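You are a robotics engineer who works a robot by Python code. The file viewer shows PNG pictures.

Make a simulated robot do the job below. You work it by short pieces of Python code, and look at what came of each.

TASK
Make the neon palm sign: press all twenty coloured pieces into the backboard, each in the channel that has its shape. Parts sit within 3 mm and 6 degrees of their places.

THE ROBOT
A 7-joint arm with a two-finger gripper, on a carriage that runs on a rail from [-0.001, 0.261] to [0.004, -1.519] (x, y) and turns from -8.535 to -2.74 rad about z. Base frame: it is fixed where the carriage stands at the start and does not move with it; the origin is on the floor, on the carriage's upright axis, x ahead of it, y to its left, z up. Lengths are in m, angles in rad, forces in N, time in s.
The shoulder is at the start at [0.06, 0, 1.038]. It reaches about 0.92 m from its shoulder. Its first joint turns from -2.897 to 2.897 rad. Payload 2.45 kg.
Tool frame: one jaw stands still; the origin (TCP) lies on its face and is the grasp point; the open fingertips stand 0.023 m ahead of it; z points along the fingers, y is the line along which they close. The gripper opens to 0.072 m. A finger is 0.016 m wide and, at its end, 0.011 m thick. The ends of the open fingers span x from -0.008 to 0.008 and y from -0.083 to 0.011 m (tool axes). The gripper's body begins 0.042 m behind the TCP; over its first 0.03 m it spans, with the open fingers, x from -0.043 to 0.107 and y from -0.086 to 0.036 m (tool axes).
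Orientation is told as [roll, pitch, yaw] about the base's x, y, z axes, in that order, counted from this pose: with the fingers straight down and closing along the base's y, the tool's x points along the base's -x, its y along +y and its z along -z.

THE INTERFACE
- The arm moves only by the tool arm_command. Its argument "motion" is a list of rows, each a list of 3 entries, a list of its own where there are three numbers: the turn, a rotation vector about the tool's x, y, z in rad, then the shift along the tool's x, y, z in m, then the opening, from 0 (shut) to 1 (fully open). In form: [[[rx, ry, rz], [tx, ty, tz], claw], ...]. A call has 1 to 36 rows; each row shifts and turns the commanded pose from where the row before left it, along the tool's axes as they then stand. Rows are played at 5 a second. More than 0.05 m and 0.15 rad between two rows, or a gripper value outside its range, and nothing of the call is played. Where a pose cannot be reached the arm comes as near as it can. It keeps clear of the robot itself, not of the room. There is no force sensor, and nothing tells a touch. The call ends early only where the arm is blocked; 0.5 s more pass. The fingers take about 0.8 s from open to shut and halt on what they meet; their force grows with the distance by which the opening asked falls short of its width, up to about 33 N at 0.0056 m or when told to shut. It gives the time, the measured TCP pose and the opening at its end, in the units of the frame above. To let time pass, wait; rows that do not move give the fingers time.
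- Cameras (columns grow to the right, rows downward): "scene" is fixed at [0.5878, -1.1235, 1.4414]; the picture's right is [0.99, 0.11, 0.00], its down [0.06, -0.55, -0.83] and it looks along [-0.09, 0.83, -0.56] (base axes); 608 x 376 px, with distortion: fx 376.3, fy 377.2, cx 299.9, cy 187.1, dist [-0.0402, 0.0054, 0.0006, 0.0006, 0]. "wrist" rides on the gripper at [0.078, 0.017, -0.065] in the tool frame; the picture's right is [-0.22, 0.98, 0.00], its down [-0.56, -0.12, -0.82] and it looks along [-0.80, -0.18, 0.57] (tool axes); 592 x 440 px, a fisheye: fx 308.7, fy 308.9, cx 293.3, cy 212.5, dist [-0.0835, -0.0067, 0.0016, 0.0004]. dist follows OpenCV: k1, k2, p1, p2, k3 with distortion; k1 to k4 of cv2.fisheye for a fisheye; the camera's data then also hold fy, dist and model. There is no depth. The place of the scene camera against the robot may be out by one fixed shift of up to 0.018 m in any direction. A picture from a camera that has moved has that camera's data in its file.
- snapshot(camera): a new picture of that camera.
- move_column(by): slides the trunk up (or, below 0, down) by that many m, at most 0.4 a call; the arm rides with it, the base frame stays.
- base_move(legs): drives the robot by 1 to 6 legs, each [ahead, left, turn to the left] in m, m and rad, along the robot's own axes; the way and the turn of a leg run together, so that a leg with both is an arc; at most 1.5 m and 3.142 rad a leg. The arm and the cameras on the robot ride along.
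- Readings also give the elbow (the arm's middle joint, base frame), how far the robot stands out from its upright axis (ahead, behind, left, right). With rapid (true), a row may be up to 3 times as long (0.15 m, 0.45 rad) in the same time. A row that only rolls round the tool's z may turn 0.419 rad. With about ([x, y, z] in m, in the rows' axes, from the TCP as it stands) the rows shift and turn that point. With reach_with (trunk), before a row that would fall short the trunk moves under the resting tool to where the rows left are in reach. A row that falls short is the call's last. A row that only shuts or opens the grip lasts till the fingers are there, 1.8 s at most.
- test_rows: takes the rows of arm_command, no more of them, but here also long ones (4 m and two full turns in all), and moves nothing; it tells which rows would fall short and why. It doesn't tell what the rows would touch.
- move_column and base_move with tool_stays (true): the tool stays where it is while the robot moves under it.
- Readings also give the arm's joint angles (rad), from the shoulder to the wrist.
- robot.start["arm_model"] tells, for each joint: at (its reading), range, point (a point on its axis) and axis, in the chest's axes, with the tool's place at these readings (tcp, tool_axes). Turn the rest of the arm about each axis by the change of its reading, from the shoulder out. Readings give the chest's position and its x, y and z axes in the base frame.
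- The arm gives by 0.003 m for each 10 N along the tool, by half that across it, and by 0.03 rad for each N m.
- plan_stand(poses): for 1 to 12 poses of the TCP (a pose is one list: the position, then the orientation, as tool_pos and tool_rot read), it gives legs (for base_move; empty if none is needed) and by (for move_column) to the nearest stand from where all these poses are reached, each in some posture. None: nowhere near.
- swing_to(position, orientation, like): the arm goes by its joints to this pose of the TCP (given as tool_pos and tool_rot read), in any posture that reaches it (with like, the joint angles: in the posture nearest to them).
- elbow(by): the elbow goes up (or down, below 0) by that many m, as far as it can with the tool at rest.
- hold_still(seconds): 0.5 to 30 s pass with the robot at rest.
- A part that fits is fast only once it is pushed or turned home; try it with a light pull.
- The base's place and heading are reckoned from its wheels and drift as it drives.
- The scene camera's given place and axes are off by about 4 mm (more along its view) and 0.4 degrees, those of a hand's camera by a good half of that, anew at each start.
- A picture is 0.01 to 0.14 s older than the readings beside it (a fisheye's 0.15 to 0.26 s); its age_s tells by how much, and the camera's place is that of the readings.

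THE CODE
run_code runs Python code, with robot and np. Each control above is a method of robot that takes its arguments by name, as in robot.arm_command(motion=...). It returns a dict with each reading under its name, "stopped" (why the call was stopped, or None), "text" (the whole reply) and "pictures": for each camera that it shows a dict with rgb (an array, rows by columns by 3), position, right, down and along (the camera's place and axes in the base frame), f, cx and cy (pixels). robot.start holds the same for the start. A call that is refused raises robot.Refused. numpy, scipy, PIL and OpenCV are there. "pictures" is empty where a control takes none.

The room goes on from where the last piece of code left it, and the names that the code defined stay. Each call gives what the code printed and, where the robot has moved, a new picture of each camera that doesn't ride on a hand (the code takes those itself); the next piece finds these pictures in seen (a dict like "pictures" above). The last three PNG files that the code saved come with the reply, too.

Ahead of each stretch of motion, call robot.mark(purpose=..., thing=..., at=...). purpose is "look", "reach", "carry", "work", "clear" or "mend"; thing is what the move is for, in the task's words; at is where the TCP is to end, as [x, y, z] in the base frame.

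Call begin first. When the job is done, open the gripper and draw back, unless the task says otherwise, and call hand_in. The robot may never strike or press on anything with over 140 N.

Request:
begin()

```text
The code runs in /workdir/runs/start0.
t: 0.0
tool_pos: [0.2319, -0.3737, 1.1136]
tool_rot: [0.0, 0.001, 0.0]
grip_width: 0.0718
joint angles: [1.112, 0.187, -0.033, 1.923, -0.326, 1.211, -1.48]
elbow: [0.1056, -0.1027, 1.4301]
trunk travel left (down, up): [-0.521, 0.069]
robot x, y, heading: [0.0008, -0.0014, 0.003]
stands out: [0.291, 0.228, 0.471, 1.73]
chest position: [-0.0004, -0.0003, 1.0379]
chest axes: [[1.0, 0.0, 0.0], [0.0, 1.0, 0.0], [0.0, 0.0, 1.0]]
at 0 s; pictures: scene
```

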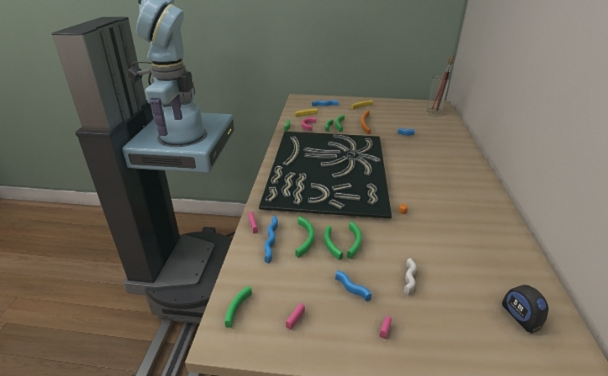

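```python
import json, cv2
from PIL import Image
s=robot.start
for k,v in s.items():
    if k!='pictures': print(k, v)
for k,p in s['pictures'].items():
    print(k,{a:(b if a!='rgb' else b.shape) for a,b in p.items()})
im=s['pictures']['scene']['rgb']
Image.fromarray(im[80:376,190:560]).resize((1480,1184),Image.LANCZOS).save('a.png')
r=robot.snapshot(camera='wrist')
p=r['pictures']['wrist']
print({a:(b if a!='rgb' else b.shape) for a,b in p.items()})
Image.fromarray(p['rgb']).save('b.png')
print(r['text'])
```

```text
stopped None
text t: 0.0
tool_pos: [0.2319, -0.3737, 1.1136]
tool_rot: [0.0, 0.001, 0.0]
grip_width: 0.0718
joint angles: [1.112, 0.187, -0.033, 1.923, -0.326, 1.211, -1.48]
elbow: [0.1056, -0.1027, 1.4301]
trunk travel left (down, up): [-0.521, 0.069]
robot x, y, heading: [0.0008, -0.0014, 0.003]
stands out: [0.291, 0.228, 0.471, 1.73]
chest position: [-0.0004, -0.0003, 1.0379]
chest axes: [[1.0, 0.0, 0.0], [0.0, 1.0, 0.0], [0.0, 0.0, 1.0]]
t 0.0
tool_pos [0.2319, -0.3737, 1.1136]
tool_rot [0.0, 0.001, 0.0]
grip_width 0.0718
joint angles [1.112, 0.187, -0.033, 1.923, -0.326, 1.211, -1.48]
elbow [0.1056, -0.1027, 1.4301]
trunk travel left (down, up) [-0.521, 0.069]
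robot x, y, heading [0.0008, -0.0014, 0.003]
stands out [0.291, 0.228, 0.471, 1.73]
chest position [-0.0004, -0.0003, 1.0379]
chest axes [[1.0, 0.0, 0.0], [0.0, 1.0, 0.0], [0.0, 0.0, 1.0]]
arm_model {'at': [1.11108, 0.18727, -0.03246, 1.92353, -0.3262, 1.21126, -1.48021], 'range': [[-2.86234, 2.86234], [-1.46608, 2.05949], [-2.56563, 2.56563], [0.03491, 2.56563], [-2.86234, 2.86234], [-2.86234, 2.86234], [-3.00197, 3.00197]], 'point': [[0.06, 0.0, -0.1684], [0.06, 0.0, 0.0], [0.0701, -0.0203, 0.1196], [0.1091, -0.102, 0.3917], [0.154, -0.2009, 0.3712], [0.2318, -0.3732, 0.2579], [0.2318, -0.3732, 0.1879]], 'axis': [[0.0, 0.0, -1.0], [0.8962, 0.4436, 0.0], [0.0826, -0.1669, 0.9825], [0.9099, 0.4148, -0.0061], [0.353, -0.7818, -0.514], [0.8624, 0.0784, -0.5001], [0.0, 0.0, -1.0]], 'slides': [False, False, False, False, False, False, False], 'tcp': [0.2318, -0.3732, 0.0763], 'tool_axes': [[-1.0, 0.0, 0.0], [0.0, 1.0, 0.0], [0.0, 0.0, -1.0]]}
scene {'position': array([ 0.5878, -1.1235,  1.4414]), 'right': array([0.9936, 0.113 , 0.    ]), 'down': array([ 0.0628, -0.5517, -0.8317]), 'along': array([-0.094 ,  0.8263, -0.5553]), 'f': 376.3, 'cx': 299.9, 'cy': 187.1, 'fy': 377.2, 'dist': array([-0.0402,  0.0054,  0.0006,  0.0006,  0.    ]), 'model': 'radial', 'age_s': 0.095, 'rgb': (376, 608, 3)}
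wrist {'position': array([ 0.1531, -0.3562,  1.1778]), 'right': array([2.177e-01, 9.760e-01, 7.000e-04]), 'down': array([ 0.5595, -0.1254,  0.8193]), 'along': array([ 0.7998, -0.1779, -0.5733]), 'f': 308.7, 'cx': 293.3, 'cy': 212.5, 'fy': 308.9, 'dist': array([-0.0835, -0.0067,  0.0016,  0.0004]), 'model': 'fisheye', 'age_s': 0.177, 'rgb': (440, 592, 3)}
{'position': array([ 0.1531, -0.3562,  1.1778]), 'right': array([2.177e-01, 9.760e-01, 7.000e-04]), 'down': array([ 0.5595, -0.1254,  0.8193]), 'along': array([ 0.7998, -0.1779, -0.5733]), 'f': 308.7, 'cx': 293.3, 'cy': 212.5, 'fy': 308.9, 'dist': array([-0.0835, -0.0067,  0.0016,  0.0004]), 'model': 'fisheye', 'age_s': 0.177, 'rgb': (440, 592, 3)}
taken
at 0 s; pictures: a.png, b.png
```

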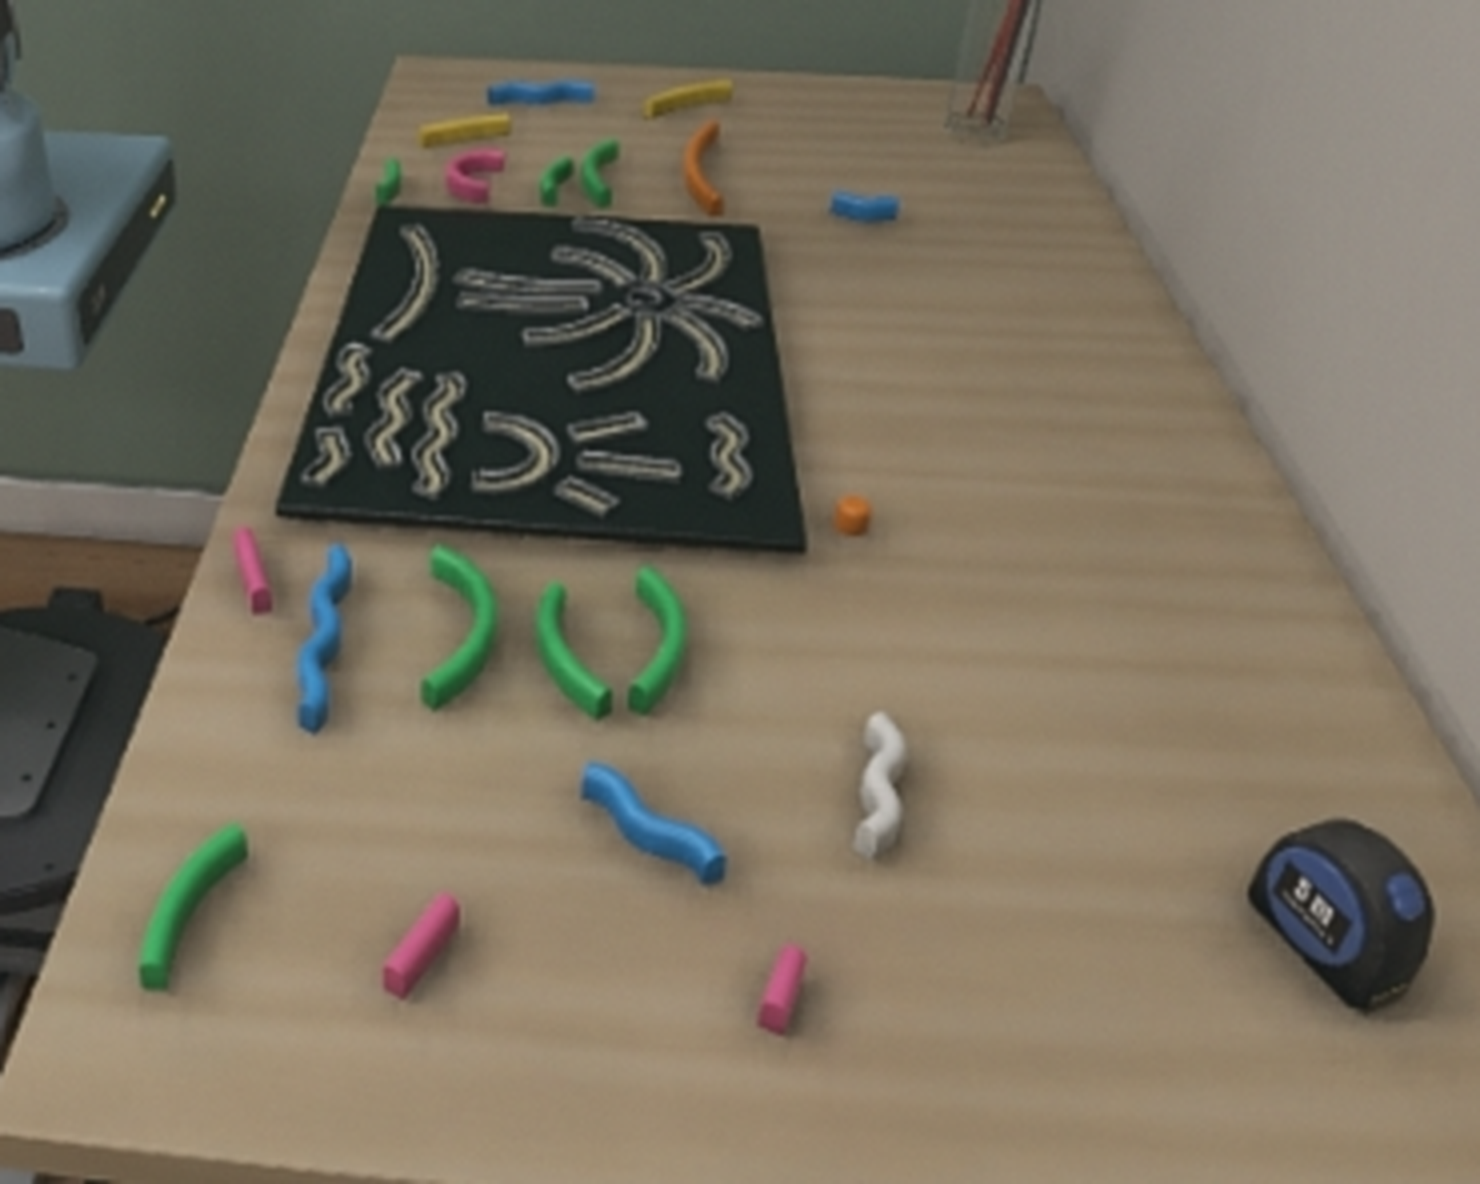

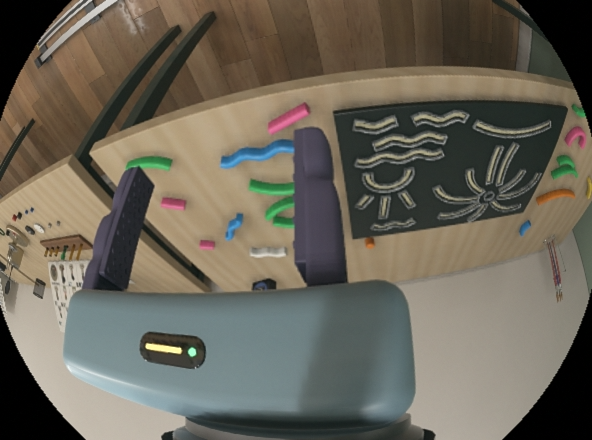

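```python
import pickle
from scipy.spatial.transform import Rotation as Rot
from scipy.optimize import least_squares
def camR(p): 
    R=np.stack([p['right'],p['down'],p['along']],1).astype(float)
    u,_,vt=np.linalg.svd(R); return u@vt
def Kmat(p): return np.array([[p['f'],0,p['cx']],[0,p['fy'],p['cy']],[0,0,1.]])
def proj(p,X):
    X=np.asarray(X,float); sh=X.shape[:-1]
    Xc=(X.reshape(-1,3)-p['position'])@camR(p)
    d=p['dist']
    if p['model']=='fisheye':
        r=np.hypot(Xc[:,0],Xc[:,1]); th=np.arctan2(r,Xc[:,2])
        td=th*(1+d[0]*th**2+d[1]*th**4+d[2]*th**6+d[3]*th**8)
        s=td/np.maximum(r,1e-12); x=Xc[:,0]*s; y=Xc[:,1]*s
    else:
        a=Xc[:,0]/Xc[:,2]; b=Xc[:,1]/Xc[:,2]; r2=a*a+b*b
        k=1+d[0]*r2+d[1]*r2**2+d[4]*r2**3
        x=a*k+2*d[2]*a*b+d[3]*(r2+2*a*a); y=b*k+d[2]*(r2+2*b*b)+2*d[3]*a*b
    return np.stack([p['f']*x+p['cx'],p['fy']*y+p['cy']],-1).reshape(sh+(2,))
def ray(p,uv):
    uv=np.asarray(uv,float); sh=uv.shape[:-1]; uv=uv.reshape(-1,2)
    x=(uv[:,0]-p['cx'])/p['f']; y=(uv[:,1]-p['cy'])/p['fy']; d=p['dist']
    if p['model']=='fisheye':
        td=np.hypot(x,y); th=td.copy()
        for _ in range(15):
            f=th*(1+d[0]*th**2+d[1]*th**4+d[2]*th**6+d[3]*th**8)-td
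            g=1+3*d[0]*th**2+5*d[1]*th**4+7*d[2]*th**6+9*d[3]*th**8
            th=th-f/g
        s=np.sin(th)/np.maximum(td,1e-12); v=np.stack([x*s,y*s,np.cos(th)],-1)
    else:
        n=cv2.undistortPoints(uv.reshape(-1,1,2),Kmat(p),np.array(d)).reshape(-1,2)
        v=np.c_[n,np.ones(len(n))]; v/=np.linalg.norm(v,axis=1)[:,None]
    return (v@camR(p).T).reshape(sh+(3,))
def onz(p,uv,z):
    v=ray(p,uv); t=(z-p['position'][2])/v[...,2]
    return p['position']+v*t[...,None]
def tri(obs):
    A=np.zeros((3,3));b=np.zeros(3)
    for p,uv in obs:
        v=ray(p,uv); M=np.eye(3)-np.outer(v,v); A+=M; b+=M@p['position']
    X=np.linalg.solve(A,b)
    return X,[np.linalg.norm(np.cross(X-p['position'],ray(p,uv))) for p,uv in obs]
def ortho(p,z,xr,yr,res=0.0005,img=None):
    # picture: up = +x, left = +y
    xs=np.arange(xr[1],xr[0],-res); ys=np.arange(yr[1],yr[0],-res)
    X=np.stack(list(np.meshgrid(xs,ys,indexing='ij'))+[np.full((len(xs),len(ys)),z)],-1)
    uv=proj(p,X).astype(np.float32)
    return cv2.remap(p['rgb'] if img is None else img,uv[...,0],uv[...,1],cv2.INTER_CUBIC)
S0=robot.start['pictures']['scene']; W0=p
Image.fromarray(W0['rgb'][60:300,300:592]).resize((292*5,240*5),Image.LANCZOS).save('a.png')
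for a,b in [((190+279/4,80+511/4),(334,111.5)),((190+804/4,80+547/4),(352,238.5)),((190+380/4,80+208/4),(566,105)),((190+760/4,80+226/4),(525,209)),((190+853/4,80+512/4),(370,244))]:
    print(tri([(S0,a),(W0,b)]))
```

```text
(array([ 0.39507317, -0.35563547,  0.85280406]), [np.float64(0.00017798488518295366), np.float64(0.0001779848851830188)])
(array([ 0.73152006, -0.3554751 ,  0.85188458]), [np.float64(0.0010102814337735466), np.float64(0.0010102814337733166)])
(array([0.39358442, 0.0953401 , 0.85113157]), [np.float64(0.0044164543230415685), np.float64(0.004416454323041431)])
(array([0.73390809, 0.11328891, 0.84512419]), [np.float64(0.002931833959992865), np.float64(0.0029318339599929315)])
(array([ 0.76623115, -0.31604006,  0.85255856]), [np.float64(0.001307411412002791), np.float64(0.0013074114120026092)])
at 0 s; pictures: a.png
```

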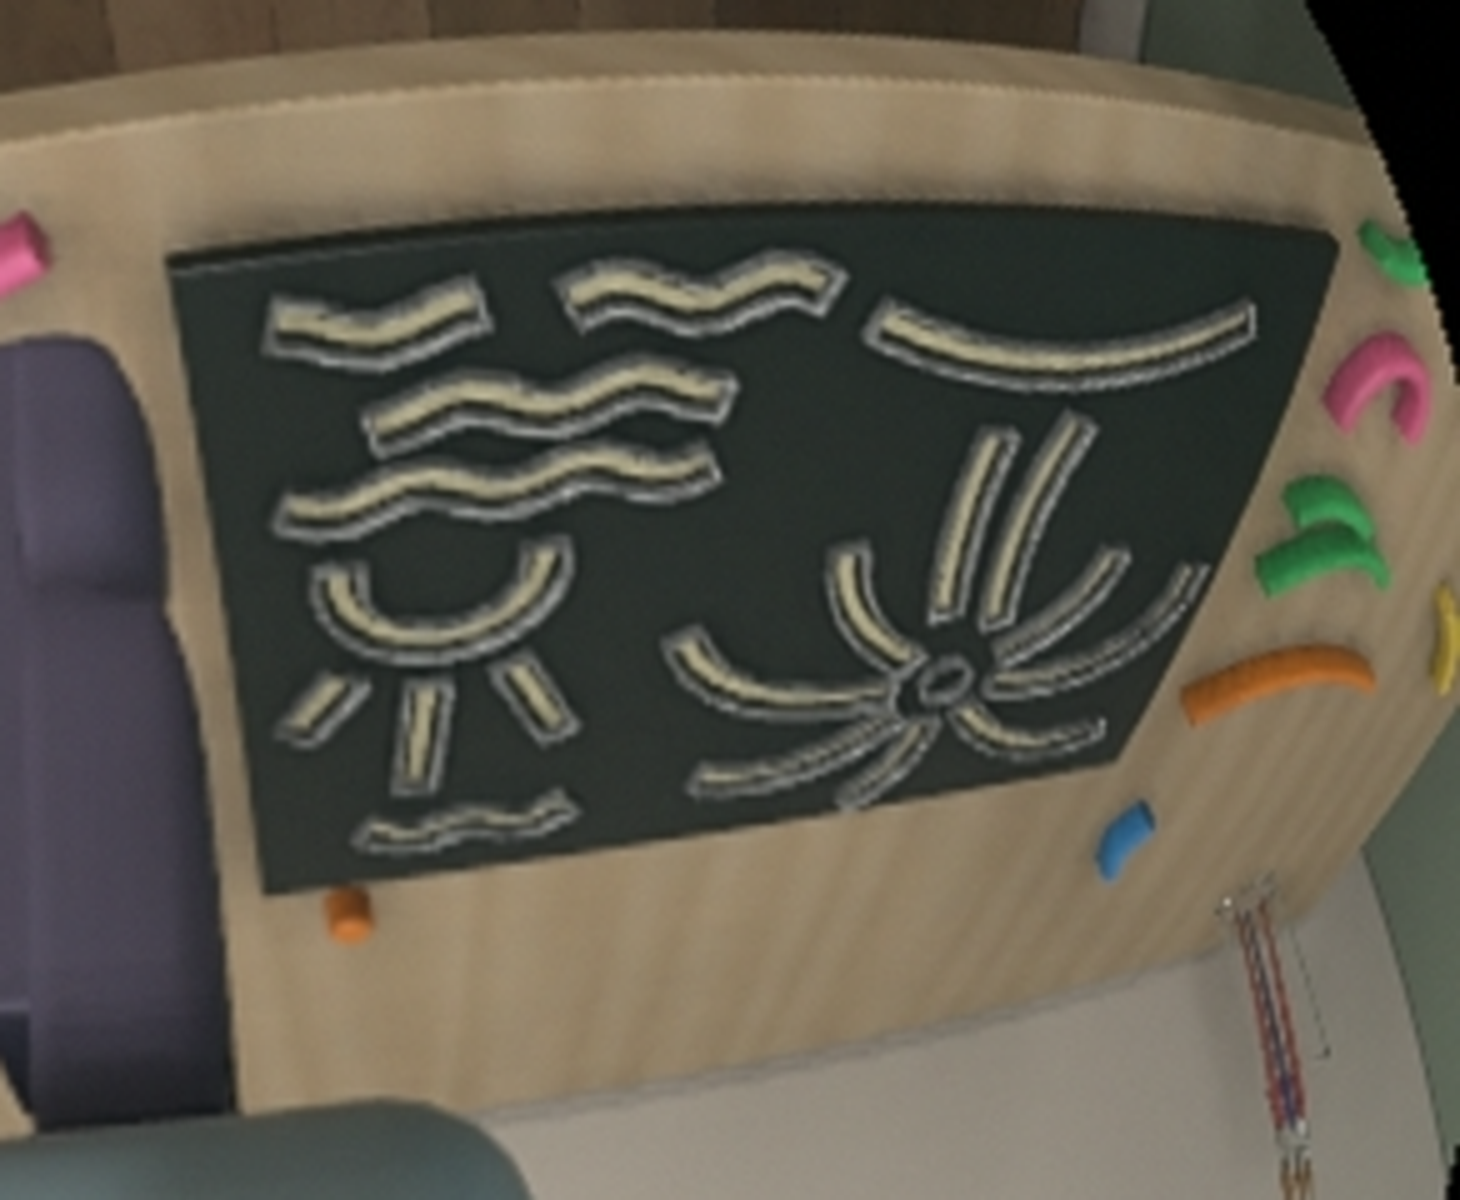

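```python
def snap(cam,n=1):
    ps=[robot.snapshot(camera=cam)['pictures'][cam] for _ in range(n)]
    p=dict(ps[-1]); 
    if n>1:
        a=np.stack([q['rgb'].astype(np.float32) for q in ps]); p['sd']=a.std(0).mean(); p['rgb']=np.clip(a.mean(0)+.5,0,255).astype(np.uint8)
    return p
S0=snap('scene',6); W0=snap('wrist',6); print(S0['sd'],W0['sd'])
def grid(img,xr,yr,res,step=0.05):
    img=np.ascontiguousarray(img).copy()
    for x in np.arange(np.ceil(xr[0]/step)*step,xr[1],step):
        r=int(round((xr[1]-x)/res)); cv2.line(img,(0,r),(12,r),(255,0,0),1); cv2.putText(img,'%.2f'%x,(14,r+4),0,0.4,(255,0,0),1)
        for y in np.arange(np.ceil(yr[0]/step)*step,yr[1],step):
            c=int(round((yr[1]-y)/res)); cv2.drawMarker(img,(c,r),(255,0,0),cv2.MARKER_CROSS,5,1)
    for y in np.arange(np.ceil(yr[0]/step)*step,yr[1],step):
        c=int(round((yr[1]-y)/res)); cv2.putText(img,'%.2f'%y,(c-16,12),0,0.4,(255,0,0),1)
    return img
xr=(0.32,0.88); yr=(-0.82,0.48); res=0.0008
Image.fromarray(grid(ortho(S0,0.852,xr,yr,res),xr,yr,res)).save('a.png')
Image.fromarray(grid(ortho(W0,0.852,xr,yr,res),xr,yr,res)).save('b.png')
```

```text
0.6630886 2.6069849
at 0 s; pictures: a.png, b.png
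```

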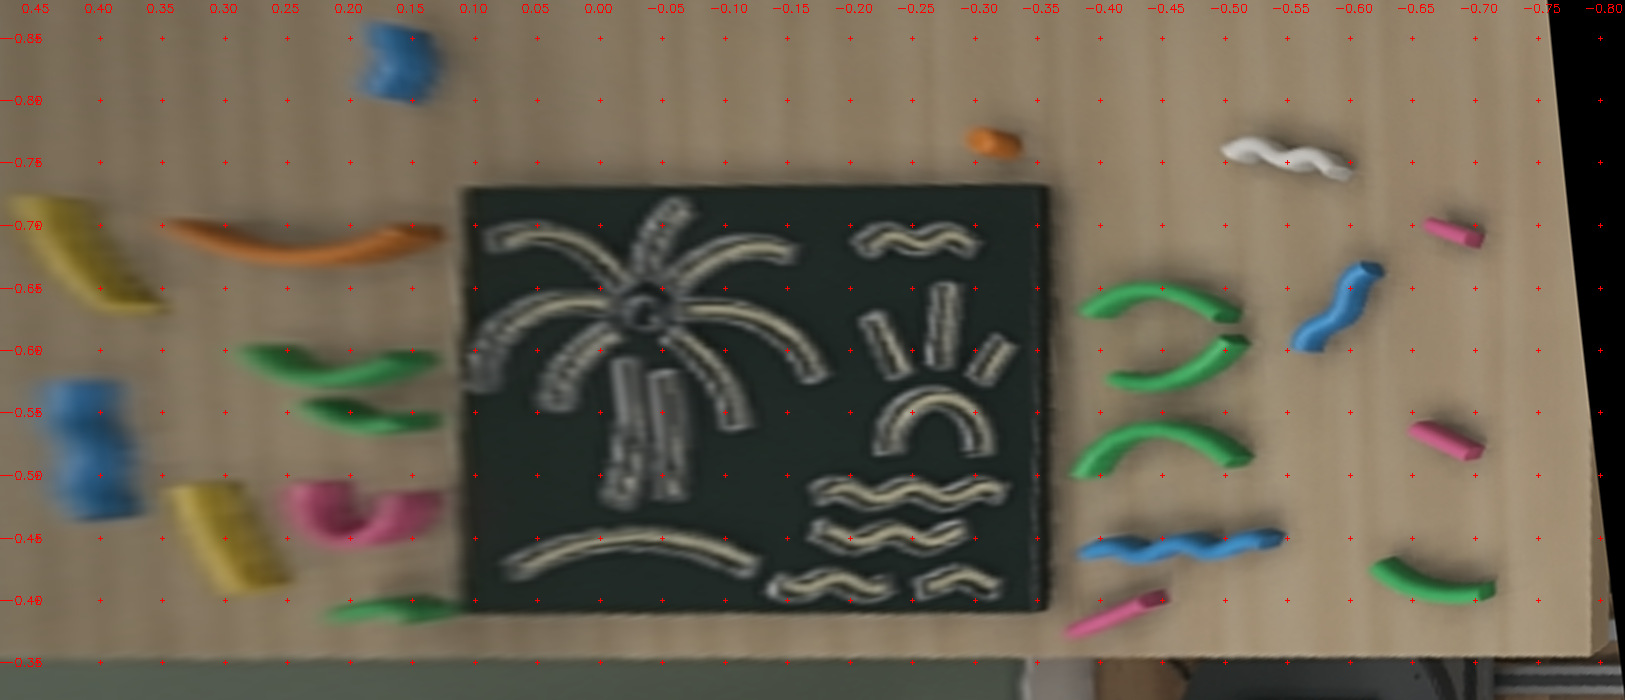

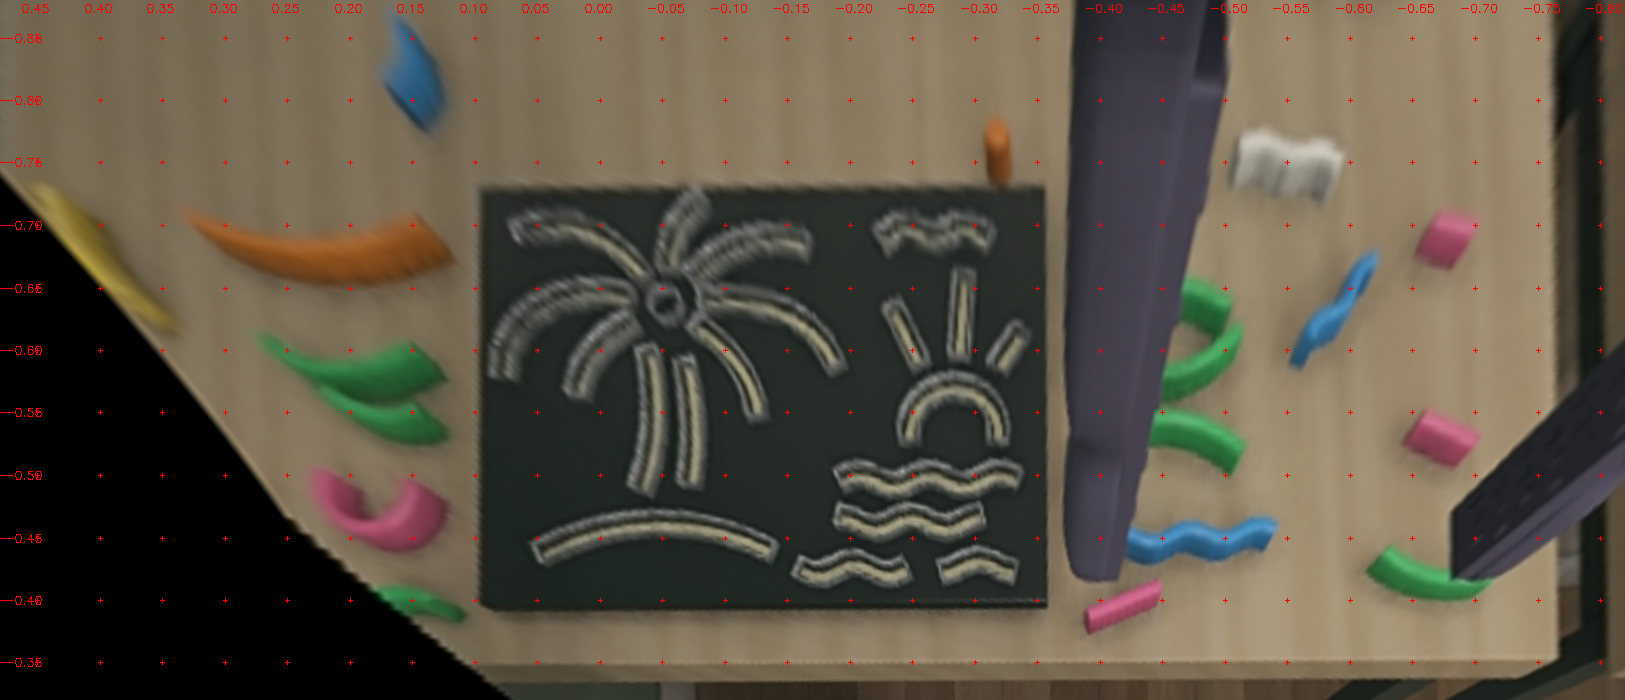

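```python
AM=robot.start['arm_model']
R0=np.array([[-1,0,0],[0,1,0],[0,0,-1.]])
def rpy2R(rpy): return Rot.from_euler('xyz',rpy).as_matrix()@R0
def R2rpy(R): return Rot.from_matrix(R@R0.T).as_euler('xyz')
def fk(q):
    R=np.eye(3); t=np.zeros(3); pts=[]
    for i in range(7):
        a=np.array(AM['axis'][i]);a=a/np.linalg.norm(a); c=np.array(AM['point'][i])
        pts.append(R@c+t)
        Ri=Rot.from_rotvec(a*(q[i]-AM['at'][i])).as_matrix()
        t=R@(c-Ri@c)+t; R=R@Ri
    return R@np.array(AM['tcp'])+t, R@np.array(AM['tool_axes']).T, pts
for q4 in [0.035,0.2,0.3,0.4,0.5,0.6,0.8,1.0]:
    q=np.array(AM['at']); q[3]=q4; _,_,pts=fk(q); print(q4,np.linalg.norm(pts[5]-pts[1]))
for pos in [(0.82,0.155,0.88),(0.765,-0.315,0.88),(0.755,-0.55,0.88),(0.67,0.40,0.88),(0.69,-0.68,0.88),(0.39,0.16,0.88)]:
    r=robot.plan_stand(poses=[list(pos)+[0,0,0]]); print(pos,r['text'])
print(r)
```

```text
0.035 0.7312607701546354
0.2 0.7340721801208072
0.3 0.7333755645786383
0.4 0.730868518736496
0.5 0.7265575429337934
0.6 0.7204538223976213
0.8 0.7029362074961186
1.0 0.6784980856746947
(0.82, 0.155, 0.88) legs: None
by: None
(0.765, -0.315, 0.88) legs: None
by: None
(0.755, -0.55, 0.88) legs: [[0.0013, -0.5225, 0.0]]
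by: 0.0
(0.67, 0.4, 0.88) legs: [[-0.0007, 0.2581, 0.0]]
by: 0.0
(0.69, -0.68, 0.88) legs: [[0.0015, -0.5975, 0.0]]
by: 0.0
(0.39, 0.16, 0.88) legs: []
by: 0.0
{'stopped': None, 'text': 'legs: []\nby: 0.0', 'legs': [], 'by': 0.0, 'pictures': {}}
at 0 s; pictures: scene
```

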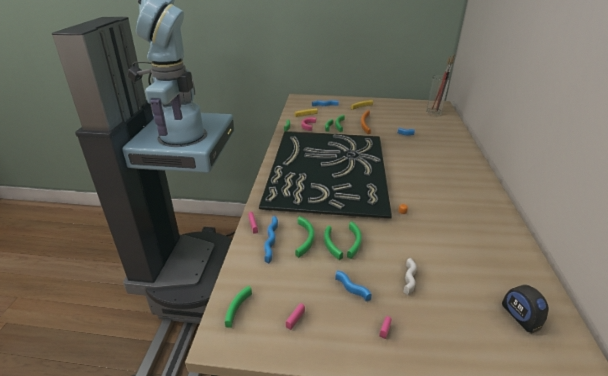

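```python
LOG=[]; PICS=[]
class St: pass
st=St(); st.p=np.array([0.2318,-0.3732,1.1142]); st.R=R0.copy(); st.g=1.0; st.stand=0; st.last=robot.start
def Rz(a): return Rot.from_rotvec([0,0,a]).as_matrix()
def Ryaw(a): return Rz(a)@R0
def rd(r):
    st.last=r
    st.mp=np.array(r['tool_pos']); st.mR=rpy2R(r['tool_rot']); st.w=r['grip_width']
    LOG.append(dict(t=r['t'],cp=st.p.copy(),cR=st.R.copy(),g=st.g,mp=st.mp,mR=st.mR,w=st.w,q=np.array(r['joint angles']),chest=np.array(r['chest position']),base=r['robot x, y, heading'],stand=st.stand))
    print('t %.1f meas'%r['t'],st.mp,'rpy',np.round(np.degrees(r['tool_rot']),2),'w',st.w,'| meas-cmd mm',np.round((st.mp-st.p)*1e3,1),'deg',np.round(np.degrees(Rot.from_matrix(st.mR@st.R.T).as_rotvec()),2),'| q',r['joint angles'],'chest z',r['chest position'][2],'stopped',r['stopped'])
def pic(tag,n=6):
    p=snap('wrist',n); p.update(tag=tag,cp=st.p.copy(),cR=st.R.copy(),mp=st.mp.copy(),mR=st.mR.copy(),w=st.w,stand=st.stand,q=LOG[-1]['q'],chest=LOG[-1]['chest'],idx=len(PICS))
    PICS.append(p); return p
rd(robot.start)
W0.update(tag='start',cp=st.p.copy(),cR=st.R.copy(),mp=st.mp.copy(),mR=st.mR.copy(),w=st.w,stand=0,q=LOG[-1]['q'],chest=LOG[-1]['chest'],idx=0); PICS.append(W0)
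robot.mark(purpose='reach',thing='long pink ray piece',at=[0.39,-0.41,0.88])
r=robot.base_move(legs=[[0,-0.45,0]])
print(r['text'])
```

```text
t 0.0 meas [ 0.2319 -0.3737  1.1136] rpy [0.   0.06 0.  ] w 0.0718 | meas-cmd mm [ 0.1 -0.5 -0.6] deg [0.   0.06 0.  ] | q [1.112, 0.187, -0.033, 1.923, -0.326, 1.211, -1.48] chest z 1.0379 stopped None
t: 3.0
tool_pos: [0.2309, -0.8289, 1.114]
tool_rot: [-0.001, 0.001, -0.01]
grip_width: 0.0718
joint angles: [1.112, 0.187, -0.033, 1.923, -0.326, 1.211, -1.48]
elbow: [0.1107, -0.5559, 1.4316]
trunk travel left (down, up): [-0.521, 0.069]
robot x, y, heading: [0.0023, -0.4555, -0.011]
stands out: [0.291, 0.228, 0.927, 1.276]
chest position: [0.0017, -0.4543, 1.0394]
chest axes: [[1.0, -0.0092, -0.0001], [0.0092, 1.0, 0.0], [0.0001, 0.0, 1.0]]
at 3 s; pictures: scene
```

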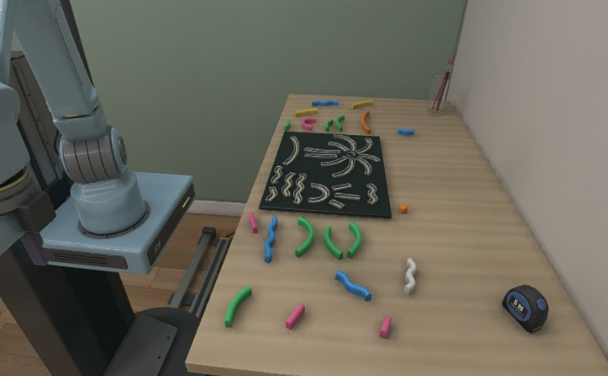

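```python
from scipy.spatial.transform import Slerp
st.stand=1; st.p=np.array([0.2304,-0.8293,1.1142]); st.R=Ryaw(-0.0097); rd(r)
def mkpath(wps,v=0.04,w=0.13,blend=1.6):
    # wps: (pos,R,g[,v]); returns absolute poses, one per row, corners and ends smoothed
    P=[st.p];Rs=[st.R];G=[st.g];T=[0.]
    for wp in wps:
        p=np.array(wp[0],float);R=Rs[-1] if wp[1] is None else wp[1];g=G[-1] if wp[2] is None else wp[2]; vv=wp[3] if len(wp)>3 else v
        ang=Rot.from_matrix(Rs[-1].T@R).magnitude()
        T.append(T[-1]+max(np.linalg.norm(p-P[-1])/vv,ang/w,abs(g-G[-1])/0.25,1e-3)); P.append(p);Rs.append(R);G.append(g)
    T=np.array(T);P=np.array(P);G=np.array(G); sl=Slerp(T,Rot.from_matrix(np.array(Rs)))
    n=int(np.ceil(T[-1]+blend-1e-6)); out=[]
    for k in range(1,n+1):
        t=k*(T[-1]+blend)/n
        ts=np.clip(t-np.linspace(0,blend,15),0,T[-1])
        p=np.array([np.interp(ts,T,P[:,i]).mean() for i in range(3)])
        out.append((p,sl(ts).mean().as_matrix(),float(np.clip(np.interp(ts,T,G).mean(),0,1))))
    return out
def torows(path):
    rows=[];p,R=st.p,st.R
    for q,Q,g in path:
        rows.append([Rot.from_matrix(R.T@Q).as_rotvec().tolist(),(R.T@(q-p)).tolist(),g]); p,R=q,Q
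    return rows
def play(path,test=True):
    for i in range(0,len(path),36):
        part=path[i:i+36]; rows=torows(part)
        if test:
            t=robot.test_rows(motion=rows)
            st.tt=t
            if 'short' in t['text'] and not t['text'].lower().startswith(('no ','all','every')): print('TEST:',t['text']); raise RuntimeError('rows fall short')
        r=robot.arm_command(motion=rows)
        st.p,st.R,st.g=part[-1]; rd(r)
        if r['stopped']: print(r['text']); raise RuntimeError('stopped')
    return r
def go(wps,**k): return play(mkpath(wps,**k))
def G(w): return w/0.072
path=mkpath([((0.37,-0.62,1.02),Ryaw(0),G(0.05))])
t=robot.test_rows(motion=torows(path)); print(t)
```

```text
t 3.0 meas [ 0.2309 -0.8289  1.114 ] rpy [-0.06  0.06 -0.57] w 0.0718 | meas-cmd mm [ 0.5  0.4 -0.2] deg [-0.06  0.06 -0.02] | q [1.112, 0.187, -0.033, 1.923, -0.326, 1.211, -1.48] chest z 1.0394 stopped None
{'stopped': None, 'text': 'every row is in reach', 'every row is in reach': '', 'pictures': {}}
at 3 s; pictures: scene
```

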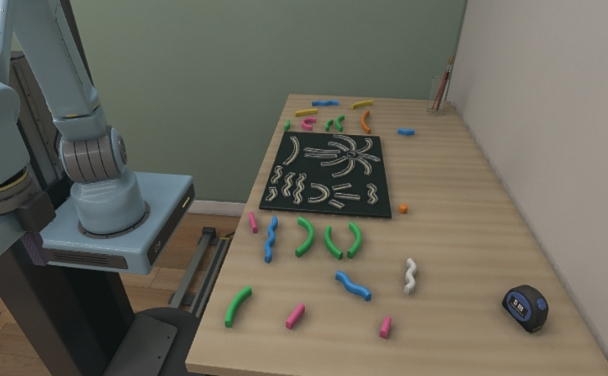

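```python
def play(path,test=True):
    for i in range(0,len(path),36):
        part=path[i:i+36]; rows=torows(part)
        if test:
            t=robot.test_rows(motion=rows)
            if 'every row is in reach' not in t['text']: print('TEST:',t['text']); raise RuntimeError('rows fall short')
        r=robot.arm_command(motion=rows)
        st.p,st.R,st.g=part[-1]; rd(r)
        if r['stopped']: print(r['text']); raise RuntimeError('stopped')
    return r
def save(img,name='a.png',s=2):
    im=Image.fromarray(img); im.resize((int(im.width*s),int(im.height*s)),Image.LANCZOS).save(name)
p1=pic('s1_start')
r=go([((0.36,-0.60,1.02),Ryaw(np.radians(-15)),G(0.045))])
p2=pic('way1'); save(p2['rgb'])
for p in PICS: print(p['mR'].T@(p['position']-p['mp']), np.round(p['mR'].T@camR(p),4).tolist())
```

```text
t 5.8 meas [ 0.3581 -0.6005  1.0206] rpy [ -0.06   0.17 -14.9 ] w 0.0449 | meas-cmd mm [-1.9 -0.5  0.6] deg [-0.01  0.18  0.1 ] | q [0.602, 0.155, 0.175, 2.323, -0.25, 0.777, -0.342] chest z 1.0394 stopped None
[ 0.07886416  0.0175     -0.06412117] [[-0.2177, -0.5586, -0.8003], [0.976, -0.1254, -0.1779], [-0.0009, -0.8199, 0.5725]]
[ 0.07812406  0.01565726 -0.0629376 ] [[-0.2169, -0.5584, -0.8007], [0.9762, -0.1245, -0.1776], [-0.0005, -0.8202, 0.5721]]
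[ 0.07755813  0.01691751 -0.06398456] [[-0.2196, -0.5585, -0.7999], [0.9756, -0.1257, -0.1801], [0.0, -0.8199, 0.5724]]
at 6 s; pictures: scene, a.png
```

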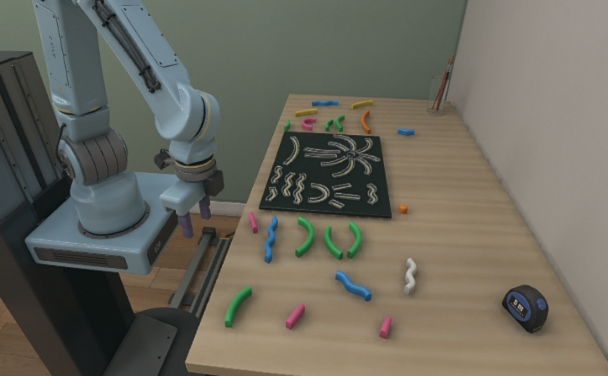

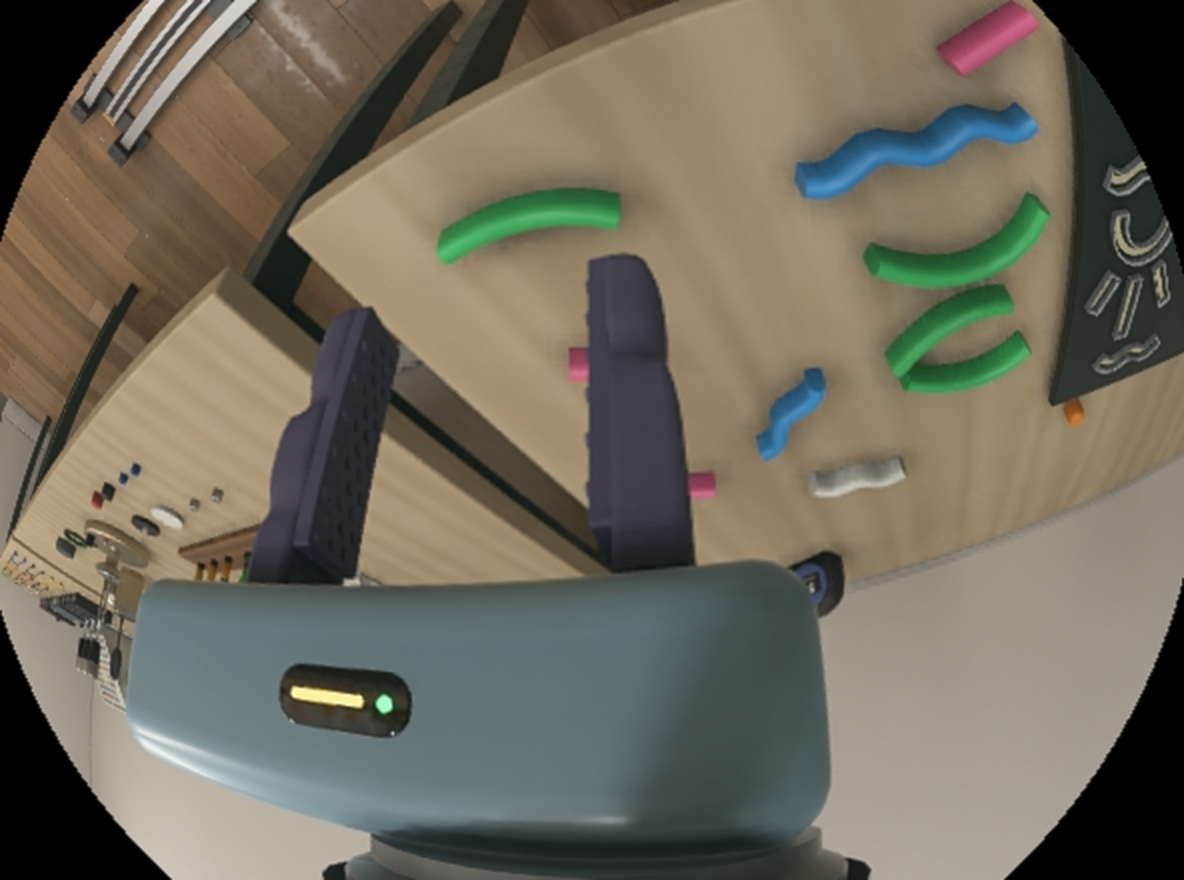

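```python
print(tri([(p2,(1025/2,18/2)),(S0,(190+245/4,80+540/4))]), tri([(p2,(952/2,57/2)),(S0,(190+261/4,80+600/4))]))
a=onz(p2,(1025/2,18/2),0.853); b=onz(p2,(952/2,57/2),0.853); print(a,b,np.degrees(np.arctan2(*(b-a)[1::-1])))
xr=(0.33,0.80); yr=(-0.76,-0.30); res=0.0005
Image.fromarray(np.hstack([grid(ortho(p2,0.853,xr,yr,res),xr,yr,res),grid(ortho(p1,0.853,xr,yr,res),xr,yr,res)])).save('b.png')
```

```text
(array([ 0.38429998, -0.40478516,  0.86569593]), [np.float64(0.0005111379097547733), np.float64(0.0005111379097547789)]) (array([ 0.40432048, -0.45201335,  0.85944523]), [np.float64(9.966747255000177e-05), np.float64(9.966747254992696e-05)])
[ 0.38951614 -0.39614536  0.853     ] [ 0.4075734  -0.44889992  0.853     ] -71.10453333951546
at 6 s; pictures: b.png
```

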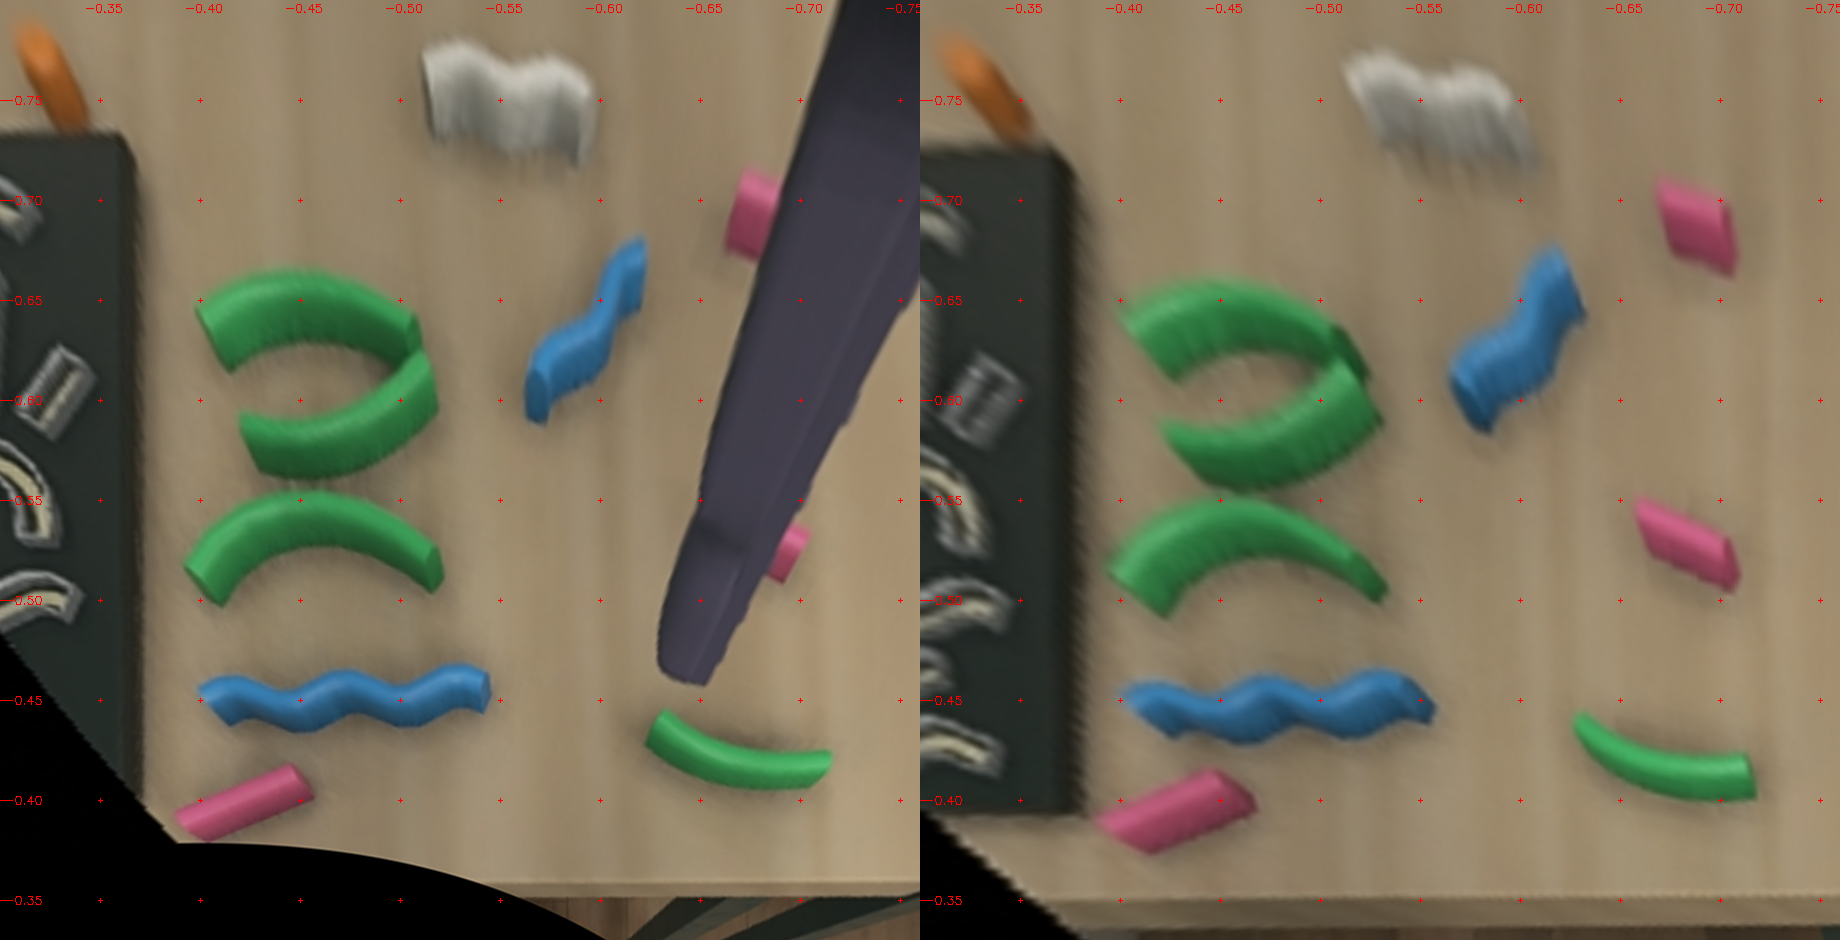

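```python
def ydir(a): return np.array([-np.sin(a),np.cos(a),0])
def xdir(a): return np.array([np.cos(a),np.sin(a),0])
a=np.radians(-68)
r=go([(np.array([0.395,-0.426,0.935])+0.010*ydir(a),Ryaw(a),G(0.030))])
p3=pic('hover_pinkL'); save(p3['rgb'],s=2.5)
print(p3['mR'].T@(p3['position']-p3['mp']), p3['cR'].T@(p3['position']-p3['cp']),p2['cR'].T@(p2['position']-p2['cp']))
```

```text
t 8.1 meas [ 0.4046 -0.4222  0.9356] rpy [ -0.23  -0.17 -68.01] w 0.03 | meas-cmd mm [0.3 0.1 0.6] deg [-0.25  0.15 -0.01] | q [-0.091, 0.375, 0.017, 2.37, -0.145, 0.463, 1.192] chest z 1.0394 stopped None
[ 0.07655719  0.01639284 -0.06419604] [ 0.07667337  0.01698748 -0.0645    ] [ 0.07910216  0.01586753 -0.0648    ]
at 8 s; pictures: scene, a.png
```

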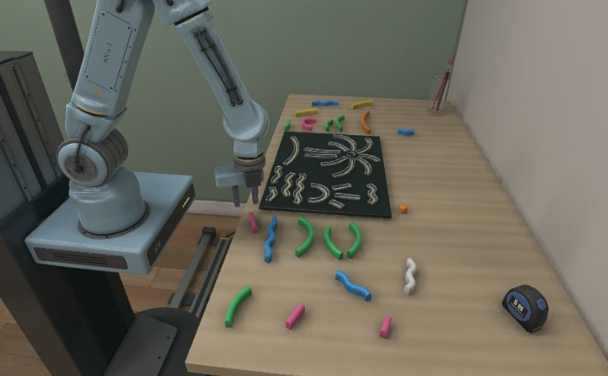

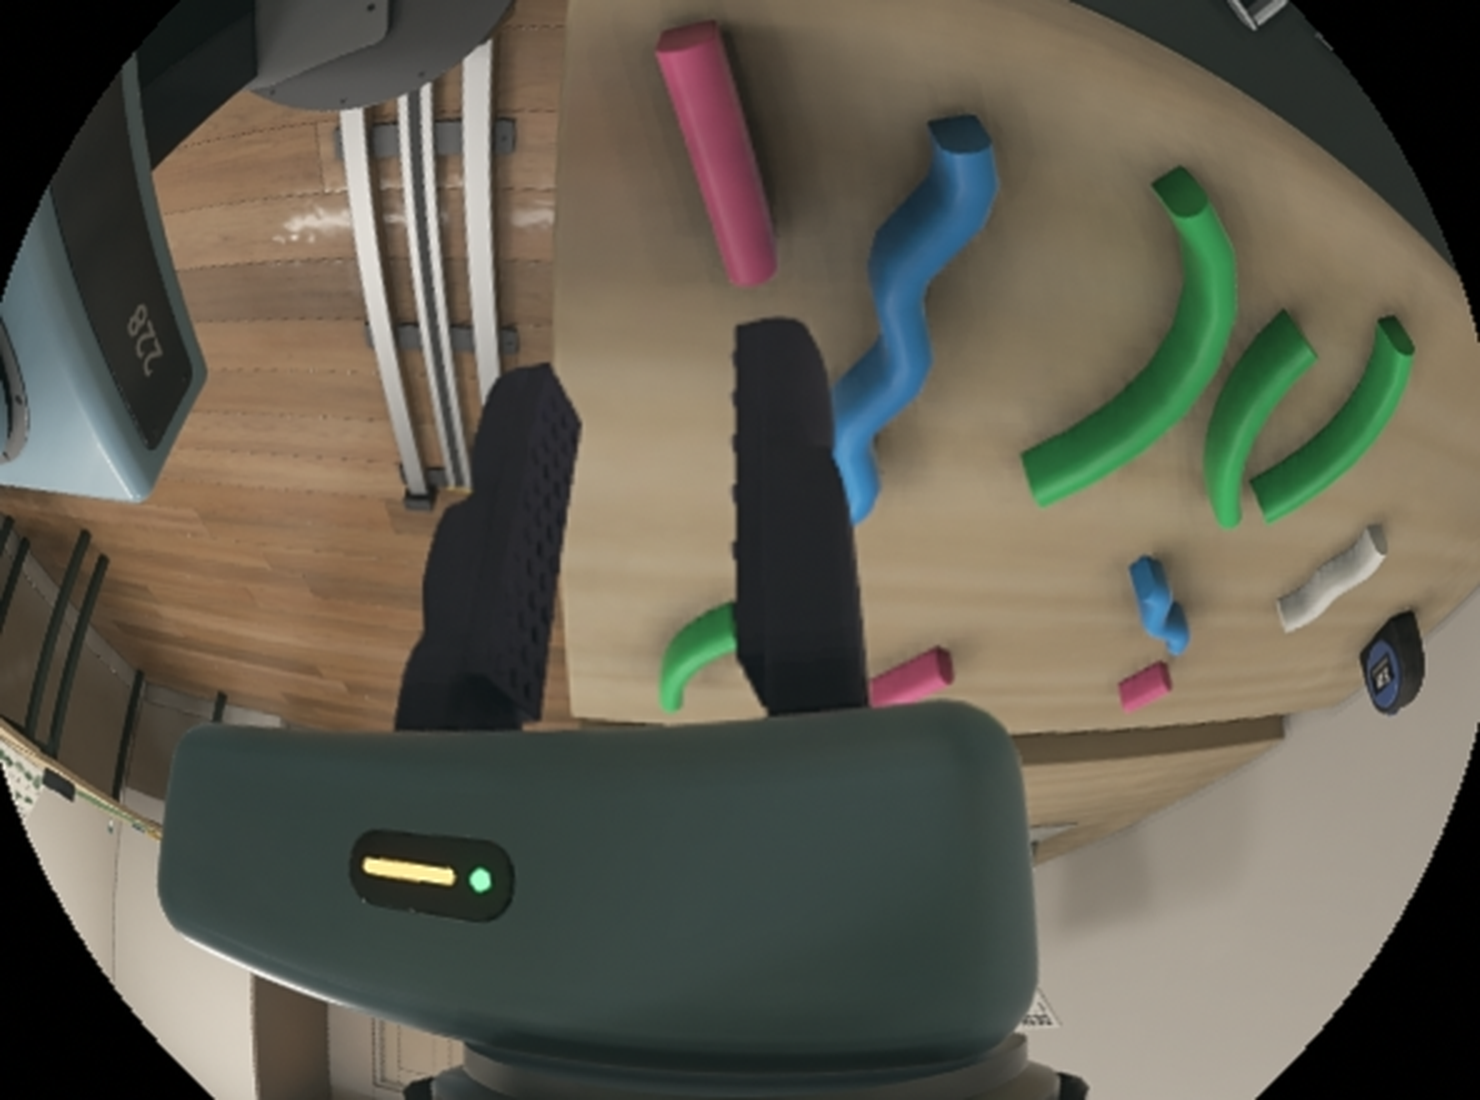

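```python
def crop(p,u0,v0,u1,v1,s=8,gain=1.0,gam=1.0):
    im=(p['rgb'] if isinstance(p,dict) else p)[v0:v1,u0:u1].astype(np.float32)/255
    im=np.clip((im*gain)**gam,0,1)
    return (np.clip(cv2.resize(im,None,fx=s,fy=s,interpolation=cv2.INTER_CUBIC),0,1)*255).astype(np.uint8)
p3b=snap('wrist',24); p3['rgb']=p3b['rgb']
Image.fromarray(crop(p3,240,0,510,150,6,1.2,0.8)).save('a.png')
Image.fromarray(crop(p3,150,110,360,300,6,1.5,0.6)).save('b.png')
```

```text
at 8 s; pictures: a.png, b.png
```

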